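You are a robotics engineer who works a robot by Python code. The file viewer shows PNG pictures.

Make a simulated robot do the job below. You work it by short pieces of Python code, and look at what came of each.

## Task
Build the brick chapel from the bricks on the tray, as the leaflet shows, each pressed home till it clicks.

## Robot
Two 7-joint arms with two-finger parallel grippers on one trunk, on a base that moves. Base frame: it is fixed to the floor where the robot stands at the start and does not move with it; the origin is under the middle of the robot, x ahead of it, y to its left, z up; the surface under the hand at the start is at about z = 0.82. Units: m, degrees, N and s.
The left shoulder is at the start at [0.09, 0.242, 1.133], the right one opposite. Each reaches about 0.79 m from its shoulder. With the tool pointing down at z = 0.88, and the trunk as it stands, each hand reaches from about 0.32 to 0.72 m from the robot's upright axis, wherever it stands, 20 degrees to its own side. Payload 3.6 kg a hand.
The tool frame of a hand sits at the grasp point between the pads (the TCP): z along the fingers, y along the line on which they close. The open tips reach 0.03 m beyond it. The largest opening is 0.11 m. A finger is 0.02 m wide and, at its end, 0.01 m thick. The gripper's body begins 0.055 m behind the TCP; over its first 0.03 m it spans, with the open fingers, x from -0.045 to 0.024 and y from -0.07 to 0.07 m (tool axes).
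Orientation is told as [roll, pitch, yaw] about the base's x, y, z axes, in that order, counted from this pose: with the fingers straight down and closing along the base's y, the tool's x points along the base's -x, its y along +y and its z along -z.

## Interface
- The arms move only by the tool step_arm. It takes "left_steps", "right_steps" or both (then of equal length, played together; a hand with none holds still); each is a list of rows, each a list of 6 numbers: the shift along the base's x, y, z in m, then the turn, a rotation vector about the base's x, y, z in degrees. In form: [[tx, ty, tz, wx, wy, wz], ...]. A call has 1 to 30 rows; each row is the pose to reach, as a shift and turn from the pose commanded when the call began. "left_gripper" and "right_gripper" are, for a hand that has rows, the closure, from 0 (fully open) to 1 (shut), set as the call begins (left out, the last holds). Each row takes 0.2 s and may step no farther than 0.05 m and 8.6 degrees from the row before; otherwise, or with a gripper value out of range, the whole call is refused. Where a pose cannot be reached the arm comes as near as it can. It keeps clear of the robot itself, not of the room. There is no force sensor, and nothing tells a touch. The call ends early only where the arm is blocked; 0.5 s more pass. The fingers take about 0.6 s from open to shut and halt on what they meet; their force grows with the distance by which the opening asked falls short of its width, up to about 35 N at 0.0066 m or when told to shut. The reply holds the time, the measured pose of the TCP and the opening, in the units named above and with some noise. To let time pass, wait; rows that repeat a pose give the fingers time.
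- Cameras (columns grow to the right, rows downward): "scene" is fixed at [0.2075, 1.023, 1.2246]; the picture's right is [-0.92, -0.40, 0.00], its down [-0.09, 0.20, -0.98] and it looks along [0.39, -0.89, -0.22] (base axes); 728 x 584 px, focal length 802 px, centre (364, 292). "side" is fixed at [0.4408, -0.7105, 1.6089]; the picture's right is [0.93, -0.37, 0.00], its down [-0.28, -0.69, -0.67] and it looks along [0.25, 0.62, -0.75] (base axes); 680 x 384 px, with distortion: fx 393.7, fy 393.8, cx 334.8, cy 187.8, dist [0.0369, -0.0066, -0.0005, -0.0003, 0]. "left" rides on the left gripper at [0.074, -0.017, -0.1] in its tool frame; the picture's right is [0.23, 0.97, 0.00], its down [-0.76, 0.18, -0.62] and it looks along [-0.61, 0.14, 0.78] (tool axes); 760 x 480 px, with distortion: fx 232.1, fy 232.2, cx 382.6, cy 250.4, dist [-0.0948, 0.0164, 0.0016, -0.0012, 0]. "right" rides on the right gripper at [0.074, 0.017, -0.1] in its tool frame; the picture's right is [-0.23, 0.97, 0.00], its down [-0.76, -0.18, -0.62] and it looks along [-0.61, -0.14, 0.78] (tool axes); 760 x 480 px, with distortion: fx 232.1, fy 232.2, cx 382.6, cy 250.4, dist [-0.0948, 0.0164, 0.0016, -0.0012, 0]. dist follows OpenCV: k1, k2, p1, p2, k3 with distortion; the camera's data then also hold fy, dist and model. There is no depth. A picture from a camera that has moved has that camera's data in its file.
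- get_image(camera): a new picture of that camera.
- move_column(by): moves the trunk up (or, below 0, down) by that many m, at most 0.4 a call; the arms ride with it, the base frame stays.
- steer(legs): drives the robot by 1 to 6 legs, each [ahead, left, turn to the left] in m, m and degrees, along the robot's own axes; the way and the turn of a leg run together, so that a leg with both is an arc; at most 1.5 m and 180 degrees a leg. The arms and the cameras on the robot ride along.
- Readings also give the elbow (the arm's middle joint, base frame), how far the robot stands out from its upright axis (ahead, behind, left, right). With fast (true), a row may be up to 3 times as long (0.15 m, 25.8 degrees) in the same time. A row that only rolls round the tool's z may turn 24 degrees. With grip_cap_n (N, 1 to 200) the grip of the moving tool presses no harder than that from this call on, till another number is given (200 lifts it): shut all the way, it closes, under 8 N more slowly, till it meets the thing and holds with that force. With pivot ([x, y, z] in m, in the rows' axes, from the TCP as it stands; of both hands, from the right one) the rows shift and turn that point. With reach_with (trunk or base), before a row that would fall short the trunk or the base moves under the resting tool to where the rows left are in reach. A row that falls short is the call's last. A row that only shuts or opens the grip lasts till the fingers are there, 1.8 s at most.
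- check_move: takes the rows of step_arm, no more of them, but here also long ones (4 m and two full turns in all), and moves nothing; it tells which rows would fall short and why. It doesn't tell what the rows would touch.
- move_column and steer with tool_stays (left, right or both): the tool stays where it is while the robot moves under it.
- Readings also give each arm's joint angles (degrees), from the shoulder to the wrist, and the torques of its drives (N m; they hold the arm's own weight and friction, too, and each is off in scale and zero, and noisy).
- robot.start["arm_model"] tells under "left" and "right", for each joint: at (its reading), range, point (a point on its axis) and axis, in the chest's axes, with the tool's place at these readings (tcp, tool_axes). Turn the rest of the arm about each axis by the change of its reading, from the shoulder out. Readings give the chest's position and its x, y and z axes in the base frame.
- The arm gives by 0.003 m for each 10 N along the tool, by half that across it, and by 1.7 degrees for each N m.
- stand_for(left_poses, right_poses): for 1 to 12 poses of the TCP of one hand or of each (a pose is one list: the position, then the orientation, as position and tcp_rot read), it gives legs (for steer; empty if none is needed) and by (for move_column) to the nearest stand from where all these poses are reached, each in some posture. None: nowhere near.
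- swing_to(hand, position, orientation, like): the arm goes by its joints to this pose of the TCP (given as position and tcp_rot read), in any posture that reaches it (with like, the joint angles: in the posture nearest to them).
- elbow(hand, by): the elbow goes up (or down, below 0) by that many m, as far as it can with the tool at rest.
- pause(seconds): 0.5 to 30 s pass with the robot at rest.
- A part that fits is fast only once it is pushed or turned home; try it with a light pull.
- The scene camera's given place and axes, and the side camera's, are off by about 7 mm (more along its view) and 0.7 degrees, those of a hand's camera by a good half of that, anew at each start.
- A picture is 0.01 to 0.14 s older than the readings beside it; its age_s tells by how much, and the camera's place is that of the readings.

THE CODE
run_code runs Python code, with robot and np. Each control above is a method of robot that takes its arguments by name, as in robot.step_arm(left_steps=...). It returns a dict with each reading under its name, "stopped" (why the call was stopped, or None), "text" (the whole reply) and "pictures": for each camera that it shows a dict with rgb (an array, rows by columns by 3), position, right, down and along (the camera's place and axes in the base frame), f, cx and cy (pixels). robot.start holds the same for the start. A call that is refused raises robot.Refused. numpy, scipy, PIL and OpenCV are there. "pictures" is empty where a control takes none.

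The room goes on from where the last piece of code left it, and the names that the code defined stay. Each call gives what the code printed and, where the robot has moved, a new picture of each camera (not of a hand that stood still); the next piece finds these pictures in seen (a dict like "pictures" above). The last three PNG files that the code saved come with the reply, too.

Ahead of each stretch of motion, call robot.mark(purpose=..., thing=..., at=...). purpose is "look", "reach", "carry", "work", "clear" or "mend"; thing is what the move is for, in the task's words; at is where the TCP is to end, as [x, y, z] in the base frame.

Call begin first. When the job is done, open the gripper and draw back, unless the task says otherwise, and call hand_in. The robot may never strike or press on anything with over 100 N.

Request:
begin()

```text
The code runs in /workdir/runs/start0.
t: 0.0
left_position: [0.5352, 0.1211, 1.1634]
left_tcp_rot: [0.0, -0.1, 0.2]
left_opening: 0.11
left_joint angles: [131.7, 22.1, -96.6, 75.3, 161.5, -127.4, 99.7]
left_joint torques: [11.55, -0.94, 3.01, -3.17, 0.09, 0.26, 0.02]
left_elbow: [0.3512, 0.3311, 1.2829]
right_position: [0.3754, -0.1716, 1.0821]
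right_tcp_rot: [0.0, 0.0, 0.0]
right_opening: 0.11
right_joint angles: [121.8, 46.4, -83.6, 126.1, -107.7, 121.8, -139.7]
right_joint torques: [11.63, -1.52, 6.75, -1.57, 0.14, 0.04, -0.15]
right_elbow: [0.3096, -0.449, 1.222]
trunk travel left (down, up): [-0.25, 0.513]
robot x, y, heading: [-0.0047, -0.0015, 0.0]
stands out: [0.59, 0.27, 0.402, 0.512]
chest position: [0.0709, -0.0005, 1.1361]
chest axes: [[0.9805, 0.0, -0.1965], [0.0, 1.0, 0.0], [0.1965, 0.0, 0.9805]]
at 0 s; pictures: scene, right, left, side
```

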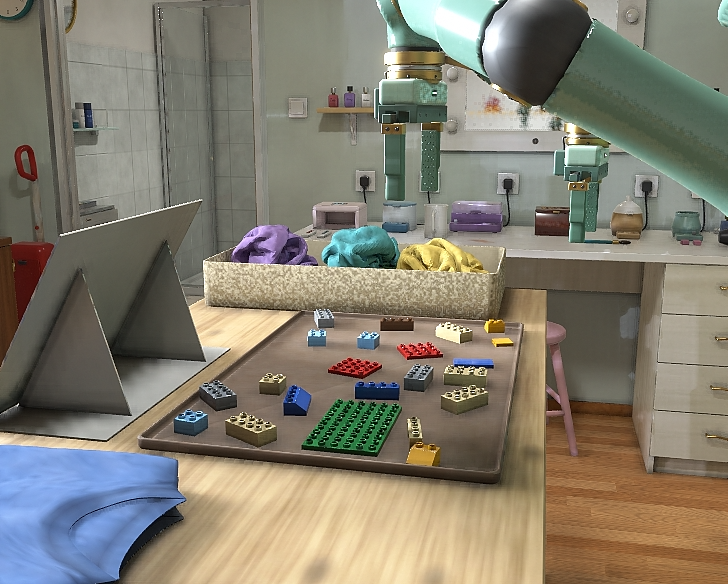

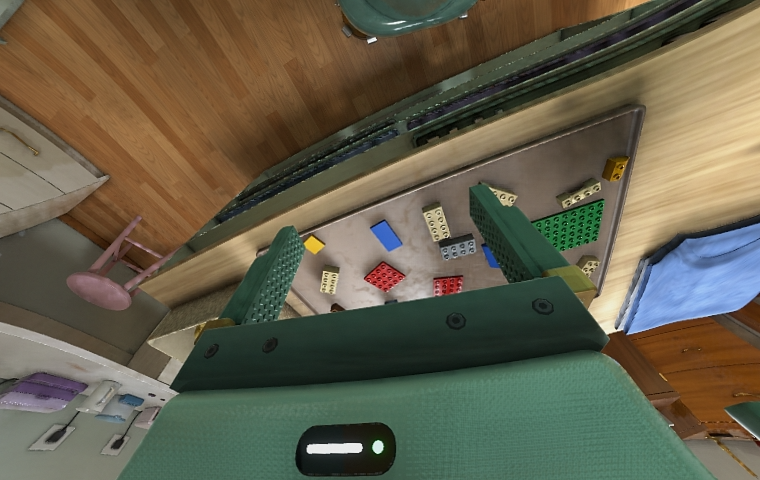

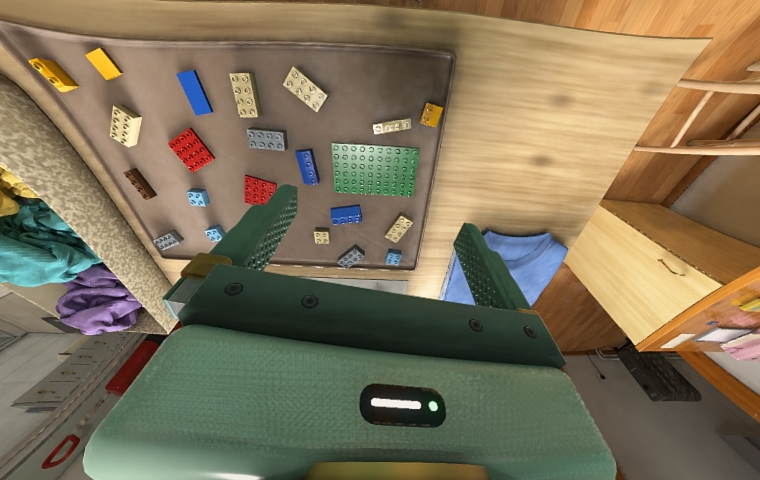

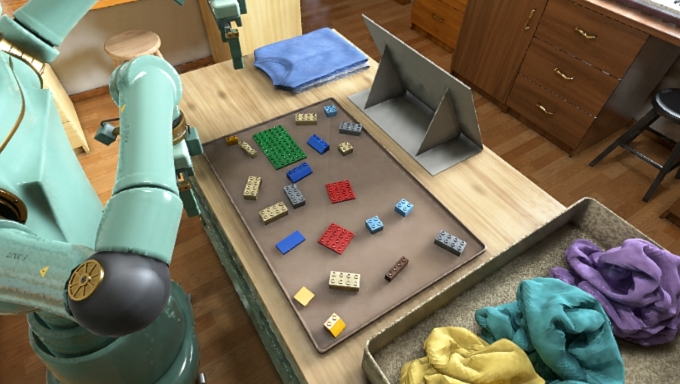

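```python
import numpy as np, cv2, json
from PIL import Image
s=robot.start
print(s.keys())
print(s['text'])
print(json.dumps(s['arm_model'],indent=0,default=str)[:4000])
for k,v in s['pictures'].items():
    print(k,{a:(b if a!='rgb' else b.shape) for a,b in v.items()})
def up(img,box,f,name):
    x0,y0,x1,y1=box
    c=img[y0:y1,x0:x1]
    c=cv2.resize(c,None,fx=f,fy=f,interpolation=cv2.INTER_CUBIC)
    Image.fromarray(c).save(name)
P=s['pictures']
up(P['scene']['rgb'],(0,180,560,500),2.6,'a.png')
up(P['side']['rgb'],(180,0,520,380),3.2,'b.png')
up(P['left']['rgb'],(0,20,480,320),3,'c.png')
```

```text
dict_keys(['stopped', 'text', 't', 'left_position', 'left_tcp_rot', 'left_opening', 'left_joint angles', 'left_joint torques', 'left_elbow', 'right_position', 'right_tcp_rot', 'right_opening', 'right_joint angles', 'right_joint torques', 'right_elbow', 'trunk travel left (down, up)', 'robot x, y, heading', 'stands out', 'chest position', 'chest axes', 'pictures', 'arm_model'])
t: 0.0
left_position: [0.5352, 0.1211, 1.1634]
left_tcp_rot: [0.0, -0.1, 0.2]
left_opening: 0.11
left_joint angles: [131.7, 22.1, -96.6, 75.3, 161.5, -127.4, 99.7]
left_joint torques: [11.55, -0.94, 3.01, -3.17, 0.09, 0.26, 0.02]
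left_elbow: [0.3512, 0.3311, 1.2829]
right_position: [0.3754, -0.1716, 1.0821]
right_tcp_rot: [0.0, 0.0, 0.0]
right_opening: 0.11
right_joint angles: [121.8, 46.4, -83.6, 126.1, -107.7, 121.8, -139.7]
right_joint torques: [11.63, -1.52, 6.75, -1.57, 0.14, 0.04, -0.15]
right_elbow: [0.3096, -0.449, 1.222]
trunk travel left (down, up): [-0.25, 0.513]
robot x, y, heading: [-0.0047, -0.0015, 0.0]
stands out: [0.59, 0.27, 0.402, 0.512]
chest position: [0.0709, -0.0005, 1.1361]
chest axes: [[0.9805, 0.0, -0.1965], [0.0, 1.0, 0.0], [0.1965, 0.0, 0.9805]]
{
"left": {
"at": [
131.71,
22.1,
-96.64,
75.32,
161.51,
-127.45,
99.74
],
"range": [
[
-66.0,
170.0
],
[
-23.0,
147.0
],
[
-147.0,
147.0
],
[
2.0,
144.0
],
[
-164.0,
164.0
],
[
-164.0,
164.0
],
[
-172.0,
172.0
]
],
"point": [
[
0.0193,
0.1737,
0.0002
],
[
0.0193,
0.2418,
0.0002
],
[
0.084,
0.277,
0.0579
],
[
0.2453,
0.3323,
0.1974
],
[
0.3101,
0.2765,
0.2425
],
[
0.4118,
0.1208,
0.3039
],
[
0.4226,
0.1208,
0.25
]
],
"axis": [
[
0.0,
-1.0,
0.0
],
[
-0.6658,
0.0,
0.7461
],
[
-0.6913,
-0.3763,
-0.6169
],
[
0.6289,
0.107,
-0.7701
],
[
-0.5194,
0.7948,
-0.3137
],
[
-0.9352,
0.1456,
0.3229
],
[
-0.1963,
0.0,
0.9806
]
],
"slides": [
false,
false,
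false,
false,
false,
false,
false
],
"tcp": [
0.4491,
0.1208,
0.1176
],
"tool_axes": [
[
-0.9806,
-0.001,
-0.1963
],
[
-0.001,
1.0,
-0.0002
],
[
0.1963,
0.0,
-0.9806
]
]
},
"right": {
"at": [
121.81,
46.42,
-83.63,
126.11,
-107.74,
121.84,
-139.72
],
"range": [
[
-66.0,
170.0
],
[
-23.0,
147.0
],
[
-147.0,
147.0
],
[
2.0,
144.0
],
[
-164.0,
164.0
],
[
-164.0,
164.0
],
[
-172.0,
172.0
]
],
"point": [
[
0.0193,
-0.1736,
0.0002
],
[
0.0193,
-0.2417,
0.0002
],
[
0.0741,
-0.3095,
0.0342
],
[
0.2181,
-0.4477,
0.1275
],
[
0.2508,
-0.3626,
0.1598
],
[
0.2707,
-0.1706,
0.1928
],
[
0.2814,
-0.1706,
0.1388
]
],
"axis": [
[
0.0,
-1.0,
0.0
],
[
0.5277,
0.0,
-0.8495
],
[
0.5856,
-0.7244,
0.3638
],
[
-0.5927,
-0.0765,
0.8018
],
[
0.1016,
0.9804,
0.1686
],
[
-0.4517,
0.6602,
-0.6001
],
[
0.1957,
0.0001,
-0.9807
]
],
"slides": [
false,
false,
false,
false,
false,
false,
false
],
"tcp": [
0.3078,
-0.1706,
0.0065
],
"tool_axes": [
[
-0.9807,
-0.0008,
-0.1957
],
[
-0.0008,
1.0,
-0.0001
],
[
0.1957,
0.0001,
-0.9807
]
]
}
}
scene {'position': array([0.2075, 1.023 , 1.2246]), 'right': array([-0.9174, -0.3979,  0.    ]), 'down': array([-0.088 ,  0.2029, -0.9752]), 'along': array([ 0.3881, -0.8947, -0.2211]), 'f': 802.3, 'cx': 364.0, 'cy': 292.0, 'age_s': 0.111, 'rgb': (584, 728, 3)}
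right {'position': array([ 0.3006, -0.1532,  1.183 ]), 'right': array([0.2271, 0.9738, 0.0011]), 'down': array([ 0.7615, -0.1783,  0.6231]), 'along': array([ 0.6071, -0.1407, -0.7821]), 'f': 232.1, 'cx': 382.6, 'cy': 250.4, 'fy': 232.2, 'dist': array([-0.0948,  0.0164,  0.0016, -0.0012,  0.    ]), 'model': 'radial', 'age_s': 0.029, 'rgb': (480, 760, 3)}
left {'position': array([0.4625, 0.1033, 1.2629]), 'right': array([-2.271e-01,  9.739e-01,  4.000e-04]), 'down': array([0.7619, 0.1774, 0.623 ]), 'along': array([ 0.6066,  0.1418, -0.7823]), 'f': 232.1, 'cx': 382.6, 'cy': 250.4, 'fy': 232.2, 'dist': array([-0.0948,  0.0164,  0.0016, -0.0012,  0.    ]), 'model': 'radial', 'age_s': 0.045, 'rgb': (480, 760, 3)}
side {'position': array([ 0.4408, -0.7105,  1.6089]), 'right': array([ 0.9293, -0.3694,  0.    ]), 'down': array([-0.2758, -0.6939, -0.6652]), 'along': array([ 0.2457,  0.6181, -0.7467]), 'f': 393.7, 'cx': 334.8, 'cy': 187.8, 'fy': 393.8, 'dist': array([ 0.0369, -0.0066, -0.0005, -0.0003,  0.    ]), 'model': 'radial', 'age_s': 0.101, 'rgb': (384, 680, 3)}
at 0 s; pictures: a.png, b.png, c.png
```

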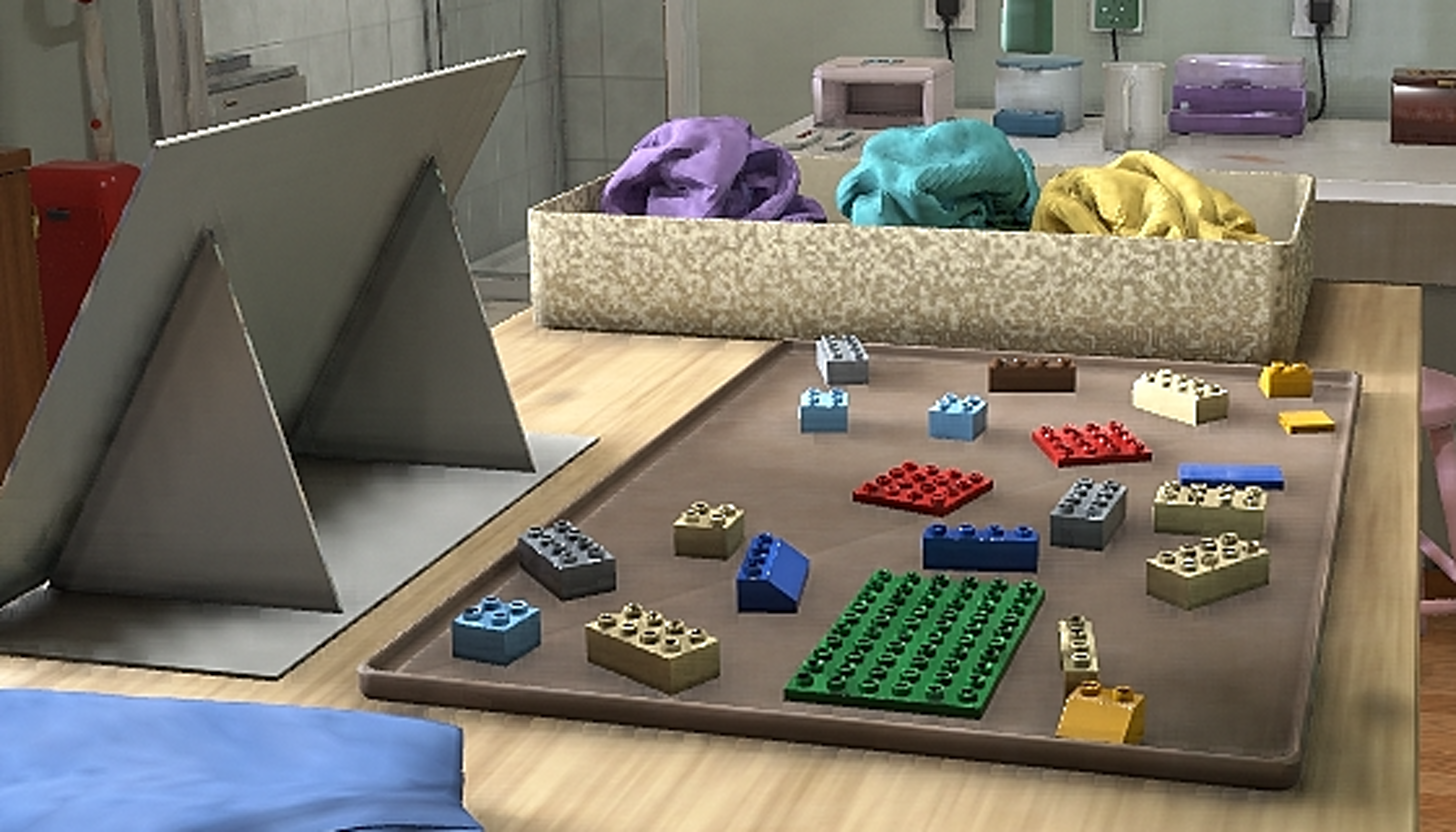

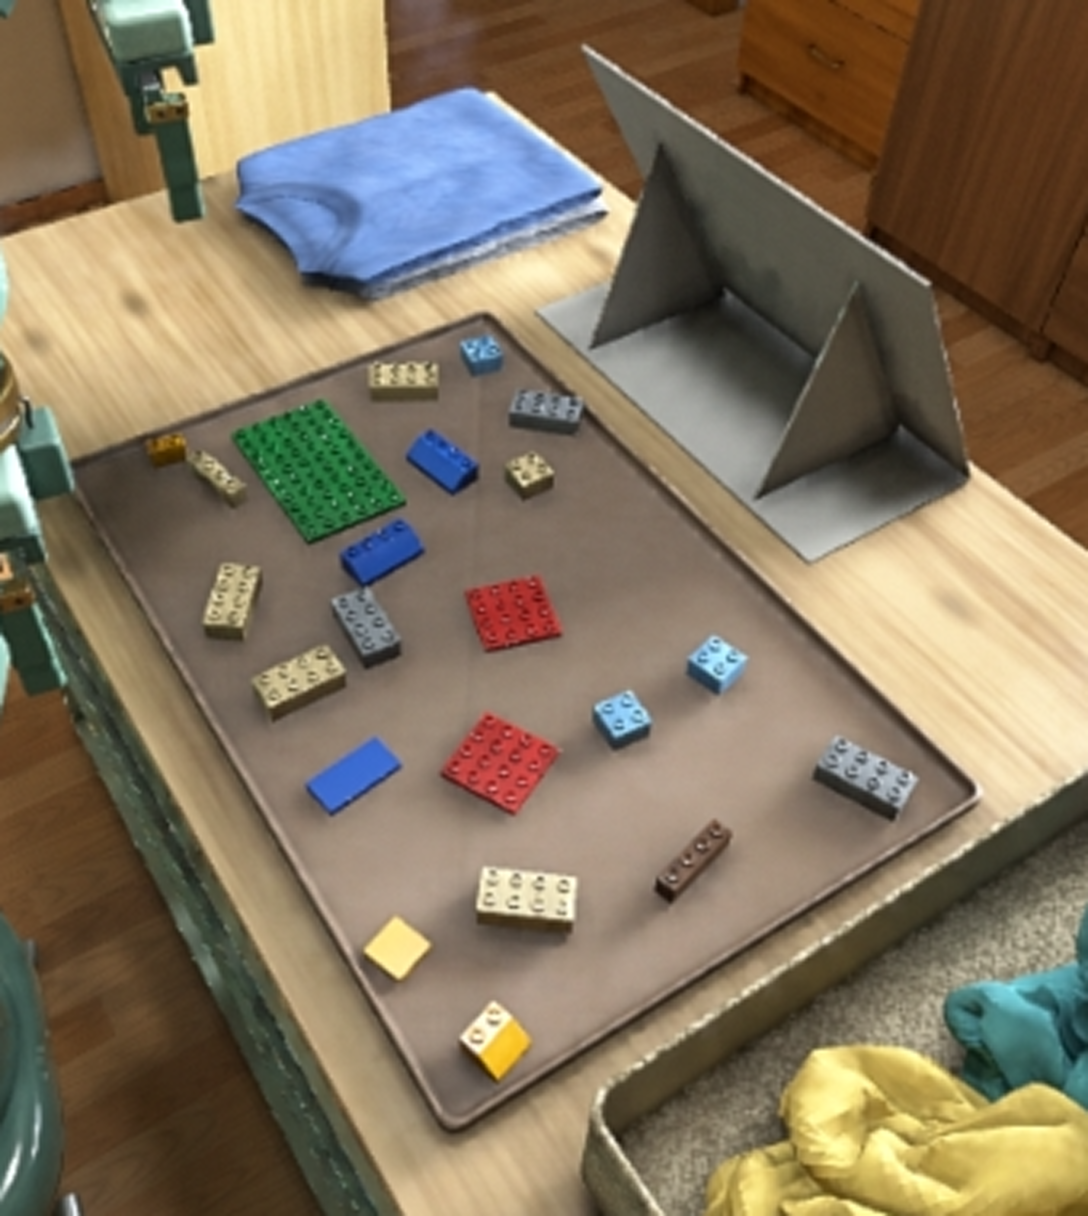

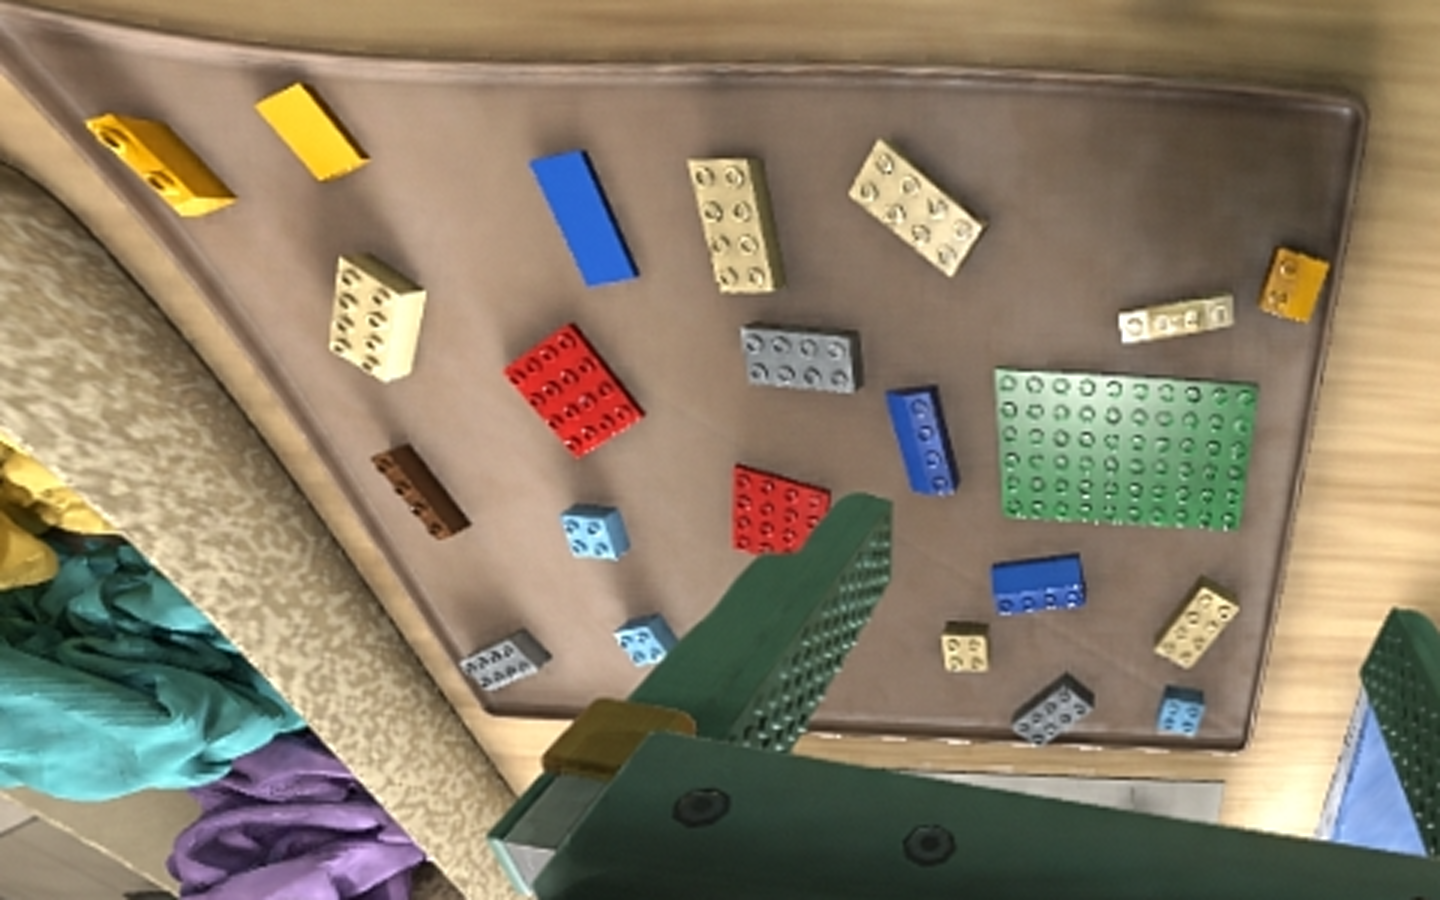

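```python
def camR(c): return np.array([c['right'],c['down'],c['along']],float)
def K_(c): return np.array([[c['f'],0,c['cx']],[0,c.get('fy',c['f']),c['cy']],[0,0,1.]])
def D_(c): return np.array(c.get('dist',np.zeros(5)),float)
def undist(c,uv):
    uv=np.array(uv,float).reshape(-1,1,2)
    return cv2.undistortPointsIter(uv,K_(c),D_(c),None,None,(cv2.TERM_CRITERIA_COUNT|cv2.TERM_CRITERIA_EPS,100,1e-9)).reshape(-1,2)
def ray(c,uv):
    n=undist(c,uv)
    d=np.c_[n,np.ones(len(n))]@camR(c)
    return d/np.linalg.norm(d,axis=1,keepdims=True)
def proj(c,X):
    X=np.array(X,float).reshape(-1,3)
    p=(X-c['position'])@camR(c).T
    x=p[:,0]/p[:,2];y=p[:,1]/p[:,2]
    k1,k2,p1,p2,k3=D_(c)
    r2=x*x+y*y
    rad=1+k1*r2+k2*r2**2+k3*r2**3
    xd=x*rad+2*p1*x*y+p2*(r2+2*x*x); yd=y*rad+p1*(r2+2*y*y)+2*p2*x*y
    return np.c_[c['f']*xd+c['cx'],c.get('fy',c['f'])*yd+c['cy']]
def onz(c,uv,z):
    d=ray(c,uv); t=(z-c['position'][2])/d[:,2]
    return c['position']+d*t[:,None]
def tri(obs):
    A=np.zeros((3,3));b=np.zeros(3)
    for c,uv in obs:
        d=ray(c,uv)[0]; M=np.eye(3)-np.outer(d,d); A+=M;b+=M@c['position']
    X=np.linalg.solve(A,b)
    return X,[np.round(proj(c,X)[0]-uv,1) for c,uv in obs]
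np.set_printoptions(precision=4,suppress=True,linewidth=160)
P0=P
sc=lambda x,y:(x/2.6,y/2.6+180); sd=lambda x,y:(x/3.2+180,y/3.2); lf=lambda x,y:(x/3,y/3+20)
print('top left(+y)',tri([(P['scene'],sc(158,143)),(P['side'],sd(584,46))]))
print('top right(-y)',tri([(P['scene'],sc(525,52)),(P['side'],sd(930,284))]))
print('base near +y',tri([(P['scene'],sc(278,677)),(P['side'],sd(538,313))]))
print('base near -y',tri([(P['scene'],sc(598,438)),(P['side'],sd(810,560))]))
print('far -y',onz(P['side'],sd(968,480),0.82))
print('plate corners')
for a,b,c in [((785,692),(322,399),(1240,529)),((980,708),(233,435),(1258,383)),((1044,587),(309,540),(995,367)),((872,572),(406,500),(1003,517))]:
    print(tri([(P['scene'],sc(*a)),(P['side'],sd(*b)),(P['left'],lf(*c))]))
print('tray',tri([(P['scene'],sc(362,668)),(P['side'],sd(485,313)),(P['left'],lf(1250,748))]))
print('tray',tri([(P['scene'],sc(1298,762)),(P['side'],sd(68,468)),(P['left'],lf(1363,98))]))
print('tray',tri([(P['scene'],sc(1361,373)),(P['side'],sd(450,1128))]))
print('tray',tri([(P['scene'],sc(783,342)),(P['side'],sd(980,792)),(P['left'],lf(487,712))]))
```

```text
top left(+y) (array([0.9229, 0.2968, 1.0869]), [array([-4.5, -6.7]), array([-1.1,  3.4])])
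top right(-y) (array([ 1.0055, -0.1155,  1.0818]), [array([-2.6, -3.6]), array([-1.6,  3. ])])
base near +y (array([0.8823, 0.2895, 0.8245]), [array([-3.7, -3.4]), array([-1. ,  1.6])])
base near -y (array([ 0.9627, -0.1187,  0.8213]), [array([-2.4, -2.1]), array([-1.2,  1.6])])
far -y [[ 1.1554 -0.0796  0.82  ]]
plate corners
(array([0.6395, 0.2182, 0.8344]), [array([-0.6, -6.6]), array([2.2, 2.6]), array([ 5.1, -1.9])])
(array([0.5481, 0.2   , 0.8337]), [array([-0.3, -5.6]), array([2. , 2.6]), array([ 5.3, -1.6])])
(array([0.5748, 0.0461, 0.8346]), [array([ 0.1, -4.8]), array([1.6, 1.9]), array([ 4.3, -1.4])])
(array([0.6678, 0.0617, 0.8351]), [array([ 0.2, -5.1]), array([1.6, 1.9]), array([ 4. , -1.5])])
tray (array([0.829 , 0.2849, 0.8385]), [array([ 0. , -5.1]), array([1.1, 2.4]), array([ 3.2, -0.1])])
tray (array([0.4003, 0.2066, 0.8365]), [array([-2. , -4.7]), array([2.2, 2.7]), array([ 6.4, -3.6])])
tray (array([ 0.5156, -0.4493,  0.8292]), [array([ 0.1, -0. ]), array([ 0.1, -0.1])])
tray (array([ 0.9505, -0.373 ,  0.8316]), [array([ 0.5, -2.5]), array([-0.3,  1.9]), array([2.5, 0.5])])
at 0 s; pictures: none, as the robot has not moved
```

```python
def ortho(c,z,xr,yr,res,mask_back=True):
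    xs=np.arange(xr[1],xr[0],-res); ys=np.arange(yr[1],yr[0],-res)
    X,Y=np.meshgrid(xs,ys,indexing='ij')
    pts=np.c_[X.ravel(),Y.ravel(),np.full(X.size,z)]
    p=(pts-c['position'])@camR(c).T
    uv=proj(c,pts)
    bad=(p[:,2]<0.01)|(np.hypot(p[:,0],p[:,1])>2.6*p[:,2])
    uv[bad]=-10
    return cv2.remap(c['rgb'],uv[:,0].reshape(X.shape).astype('f'),uv[:,1].reshape(X.shape).astype('f'),cv2.INTER_CUBIC)
def grid(im,xr,yr,res,step):
    im=im.copy()
    for x in np.arange(np.ceil(xr[0]/step)*step,xr[1],step):
        r=int(round((xr[1]-x)/res)); cv2.line(im,(0,r),(im.shape[1],r),(255,255,0),1); cv2.putText(im,'%.2f'%x,(2,r-2),0,0.4,(255,255,255),1)
    for y in np.arange(np.ceil(yr[0]/step)*step,yr[1],step):
        r=int(round((yr[1]-y)/res)); cv2.line(im,(r,0),(r,im.shape[0]),(255,255,0),1); cv2.putText(im,'%.2f'%y,(r+2,12),0,0.4,(255,255,255),1)
    return im
xr=(-1,3);yr=(-2,2.5)
ims=[grid(ortho(P[k],0,xr,yr,0.006),xr,yr,0.006,0.5) for k in ['left','right','side','scene']]
Image.fromarray(np.vstack([np.hstack(ims[:2]),np.hstack(ims[2:])])).save('a.png')
xr=(-0.4,1.6);yr=(-1.1,1.3)
ims=[grid(ortho(P[k],0.82,xr,yr,0.003),xr,yr,0.003,0.2) for k in ['left','right','side','scene']]
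Image.fromarray(np.vstack([np.hstack(ims[:2]),np.hstack(ims[2:])])).save('b.png')
up(P['side']['rgb'],(0,0,680,384),2.2,'c.png')
```

```text
at 0 s; pictures: a.png, b.png, c.png
```

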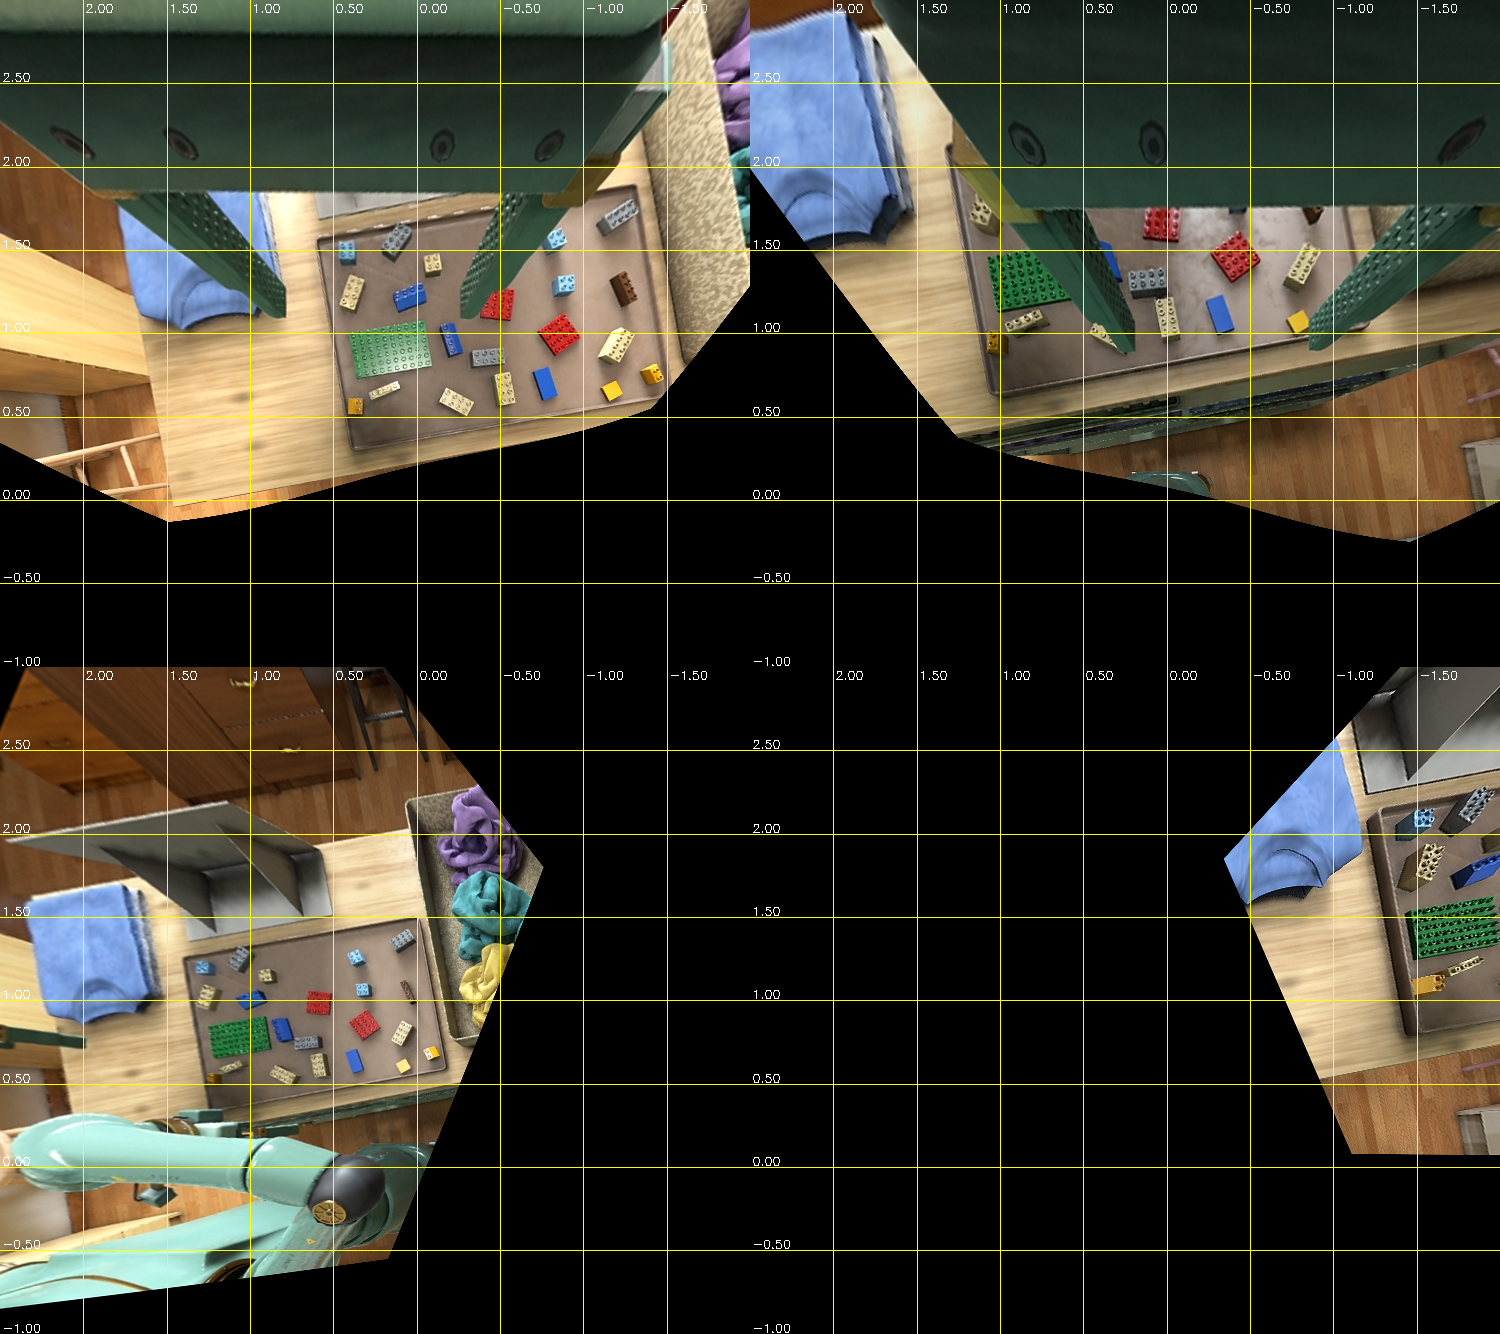

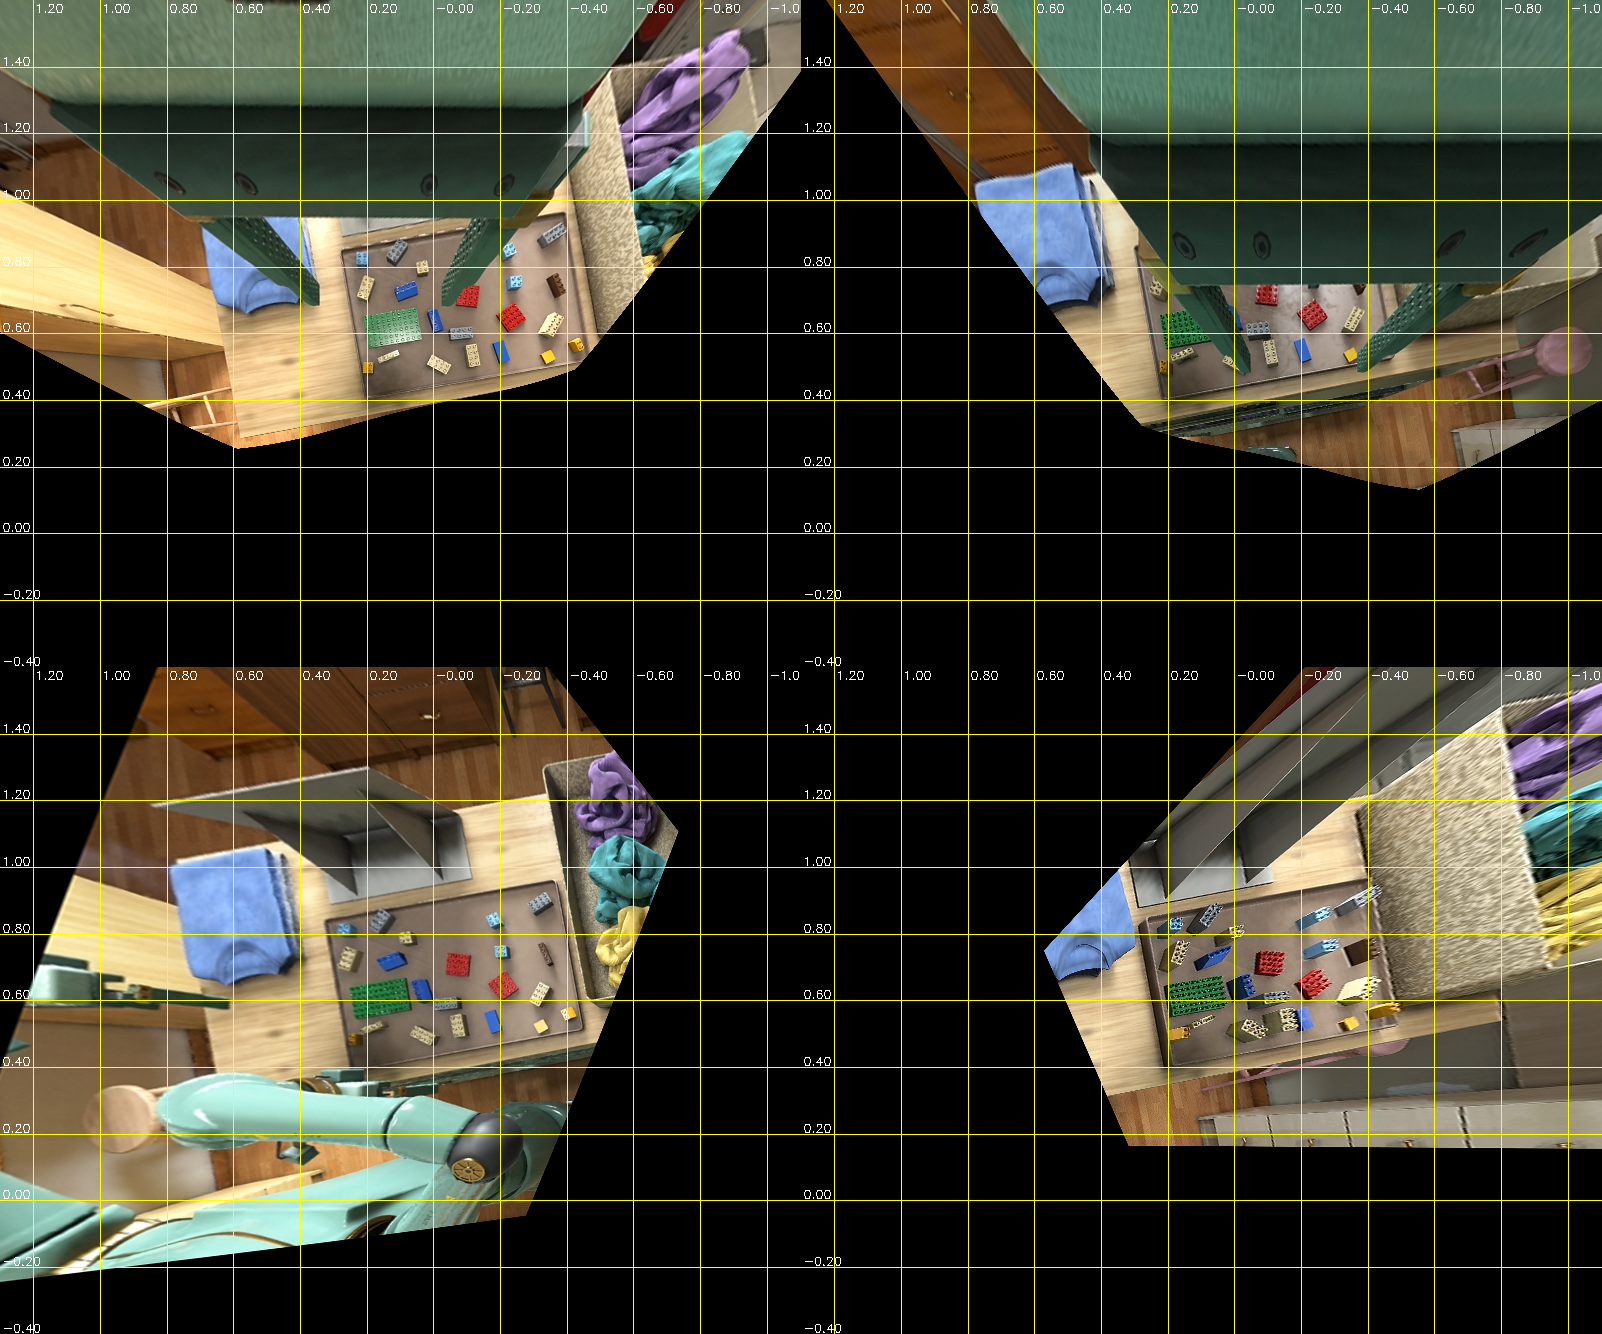

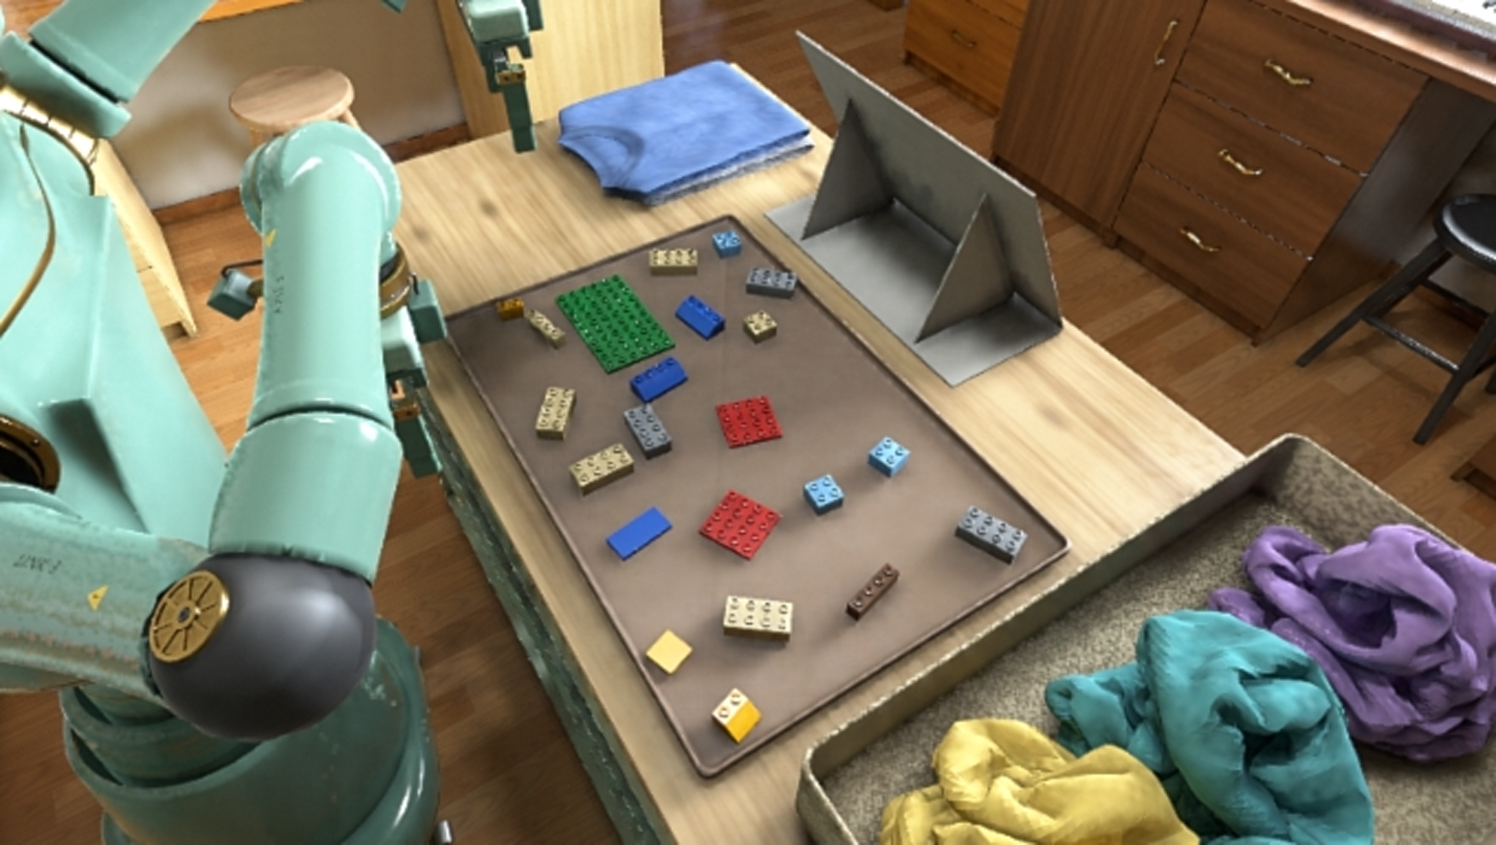

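```python
from scipy.spatial.transform import Rotation as Rot
R0=np.array([[-1,0,0],[0,1,0],[0,0,-1.]]).T
def Rtool(rpy): return Rot.from_euler('xyz',rpy,degrees=True).as_matrix()@R0
def rpy_of(R): return Rot.from_matrix(R@R0.T).as_euler('xyz',degrees=True)
for pose in [[0.9,0.25,1.2,0,0,180],[1.1,0.2,1.15,0,0,180],[1.1,0.2,1.2,0,-30,180],[1.05,0.35,1.15,0,-60,-90],[1.1,0.25,1.2,0,-90,0]]:
    try: print(pose,robot.stand_for(left_poses=[pose])['text'])
    except Exception as e: print(pose,e)
print(robot.check_move(left_steps=[[0.3,0.1,0,0,0,0]])['text'])
up(P['left']['rgb'],(480,0,760,400),3,'a.png')
up(P['right']['rgb'],(0,0,760,400),2,'b.png')
```

```text
[0.9, 0.25, 1.2, 0, 0, 180] legs: [[1.2, 0.15, 0.0], [0.0, 0.0, 15.0]]
by: 0.0
[1.1, 0.2, 1.15, 0, 0, 180] legs: [[1.2, 0.45, 0.0], [0.0, 0.0, 30.0]]
by: 0.3
[1.1, 0.2, 1.2, 0, -30, 180] legs: [[1.2, 0.225, 0.0]]
by: 0.0
[1.05, 0.35, 1.15, 0, -60, -90] legs: [[1.2, 0.225, 0.0]]
by: 0.0
[1.1, 0.25, 1.2, 0, -90, 0] legs: [[1.2, 0.225, 0.0]]
by: 0.0
left hand would fall short: row 1 (row 1: the arm is stretched; short by 0.202 m and 0.0 degrees; no clear posture reaches the last pose from here; it does with the base 0.3 m ahead and 0.0 to the left; with reach_with the robot looks for a place from which the rows are in reach)
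at 0 s; pictures: scene, side, a.png, b.png
```

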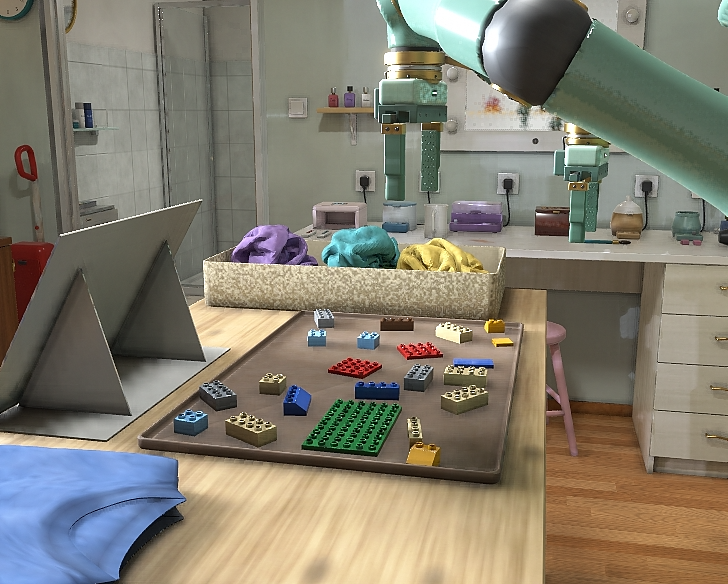

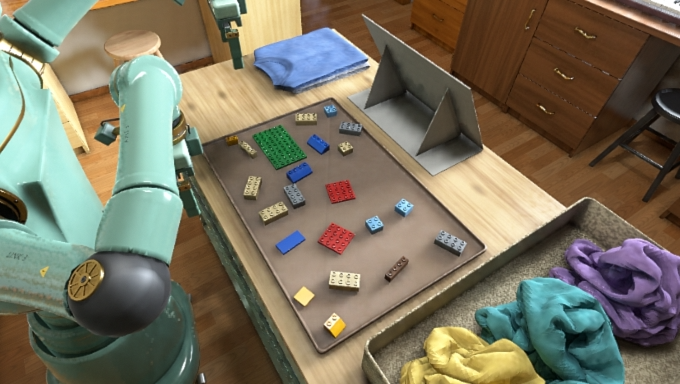

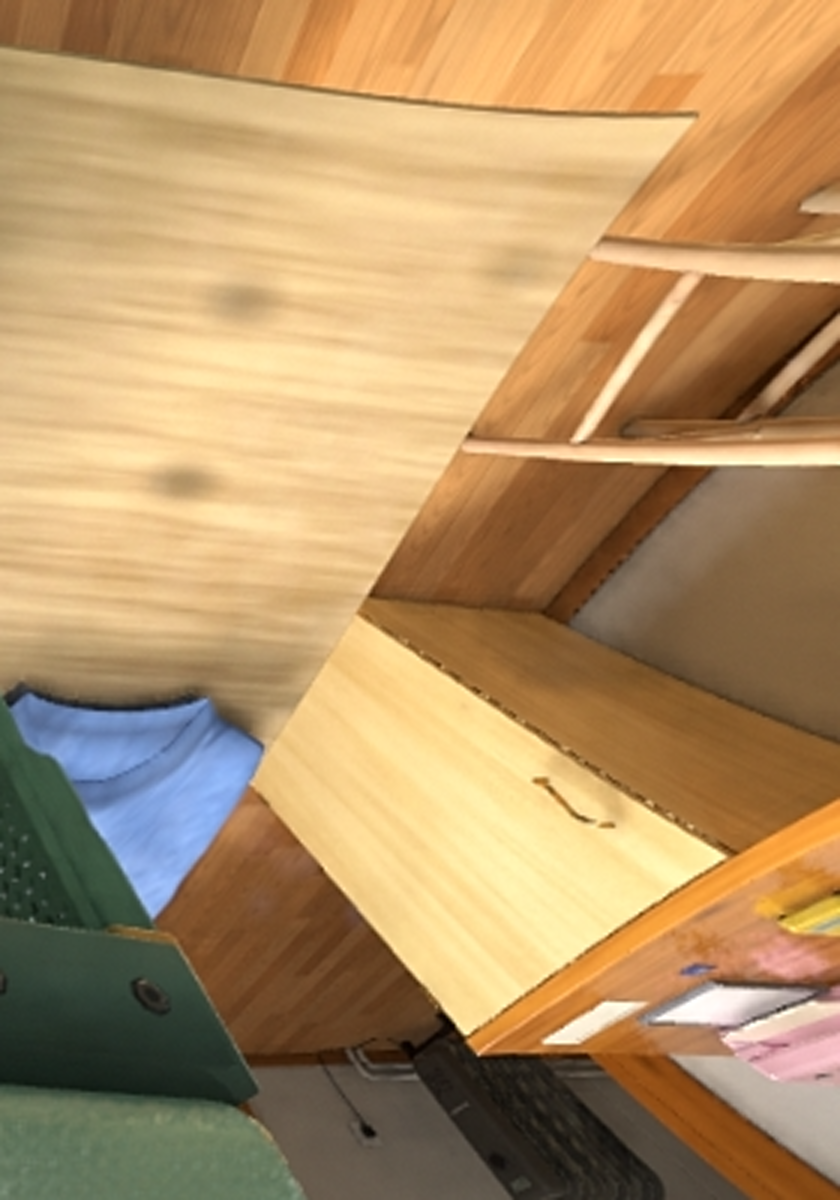

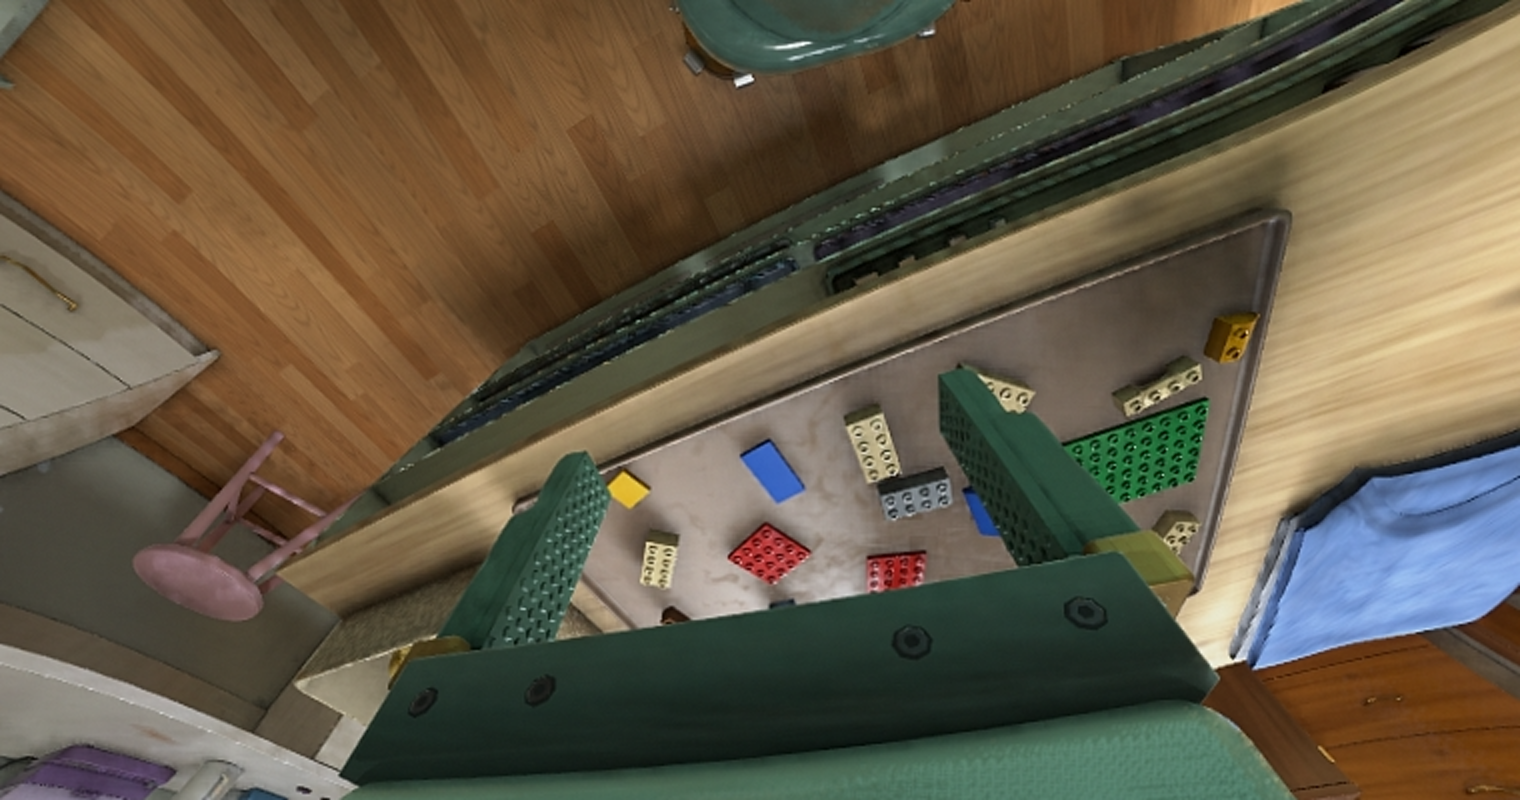

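```python
for pose in [[0.5352,0.1211,1.1634,0,0,0],[0.6,0.13,0.87,0,0,0],[0.7,0.13,0.87,0,0,0],[0.8,0.13,0.87,0,0,0],[0.9,0.13,0.87,0,0,0],[0.7,0.2,1.2,0,0,180],[0.6,0.2,1.2,0,0,180]]:
    try: print(pose,robot.stand_for(left_poses=[pose]))
    except Exception as e: print(pose,e)
L=lambda x,y:(x/3+480,y/3)
print('table corner',onz(P['left'],L(697,115),0.82))
print('stool legs on floor',onz(P['left'],[L(595,250),L(465,443),L(625,428),L(803,205)],0))
print('desk pedestal',onz(P['left'],[L(370,598),L(545,612),L(252,785)],0), onz(P['left'],[L(735,855),L(478,1055)],0.75))
S=lambda x,y:(x/2.2,y/2.2)
print('side floor',onz(P['side'],[S(197,337),S(905,65),S(990,160),S(1257,343),S(1300,365),S(1420,443),S(160,215),S(465,128)],0))
print('table far corner',onz(P['side'],[S(735,63),S(1245,455),S(400,163)],0.82))
for z in (.45,.55,.65): print(onz(P['side'],[S(292,93),S(230,100),S(355,90)],z))
```

```text
[0.5352, 0.1211, 1.1634, 0, 0, 0] {'stopped': None, 'text': 'legs: [[0.075, 0.0, 0.0]]\nby: 0.0', 'legs': [[0.075, 0.0, 0.0]], 'by': 0.0, 'pictures': {}}
[0.6, 0.13, 0.87, 0, 0, 0] {'stopped': None, 'text': 'legs: []\nby: -0.1', 'legs': [], 'by': -0.1, 'pictures': {}}
[0.7, 0.13, 0.87, 0, 0, 0] {'stopped': None, 'text': 'legs: [[0.15, 0.0, 0.0]]\nby: 0.0', 'legs': [[0.15, 0.0, 0.0]], 'by': 0.0, 'pictures': {}}
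[0.8, 0.13, 0.87, 0, 0, 0] {'stopped': None, 'text': 'legs: [[0.15, 0.0, 0.0], [0.0, 0.0, -15.0]]\nby: -0.1', 'legs': [[0.15, 0.0, 0.0], [0.0, 0.0, -15.0]], 'by': -0.1, 'pictures': {}}
[0.9, 0.13, 0.87, 0, 0, 0] {'stopped': None, 'text': 'legs: [[0.15, -0.15, 0.0], [0.0, 0.0, -30.0]]\nby: -0.1', 'legs': [[0.15, -0.15, 0.0], [0.0, 0.0, -30.0]], 'by': -0.1, 'pictures': {}}
[0.7, 0.2, 1.2, 0, 0, 180] {'stopped': None, 'text': 'legs: [[0.15, 0.0, 0.0], [0.0, 0.0, -15.0]]\nby: 0.0', 'legs': [[0.15, 0.0, 0.0], [0.0, 0.0, -15.0]], 'by': 0.0, 'pictures': {}}
[0.6, 0.2, 1.2, 0, 0, 180] {'stopped': None, 'text': 'legs: [[0.15, 0.0, 0.0]]\nby: 0.0', 'legs': [[0.15, 0.0, 0.0]], 'by': 0.0, 'pictures': {}}
table corner [[0.2868 0.5801 0.82  ]]
stool legs on floor [[ 0.0995  1.4974  0.    ]
 [ 0.3916  1.5534  0.    ]
 [ 0.2842  1.841   0.    ]
 [ 0.0035  1.733  -0.    ]]
desk pedestal [[ 0.7096  1.6165  0.    ]
 [ 0.6209  2.0717  0.    ]
 [ 1.2298  1.7206 -0.    ]] [[0.7229 1.5025 0.75  ]
 [1.2134 1.6747 0.75  ]]
side floor [[-0.2629  1.4026  0.    ]
 [ 2.2295  2.042   0.    ]
 [ 2.1733  1.3592  0.    ]
 [ 2.3418  0.343   0.    ]
 [ 2.3822  0.2384  0.    ]
 [ 2.4397 -0.0655  0.    ]
 [-0.369   2.0261  0.    ]
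 [ 0.5827  2.2052  0.    ]]
table far corner [[ 1.0246  0.7658  0.82  ]
 [ 1.223  -0.3352  0.82  ]
 [ 0.3936  0.6493  0.82  ]]
[[0.1556 1.7198 0.45  ]
 [0.0071 1.7364 0.45  ]
 [0.3088 1.6797 0.45  ]]
[[0.1802 1.5101 0.55  ]
 [0.0445 1.5253 0.55  ]
 [0.3202 1.4734 0.55  ]]
[[0.2048 1.3004 0.65  ]
 [0.0819 1.3141 0.65  ]
 [0.3316 1.2672 0.65  ]]
at 0 s; pictures: scene, side
```

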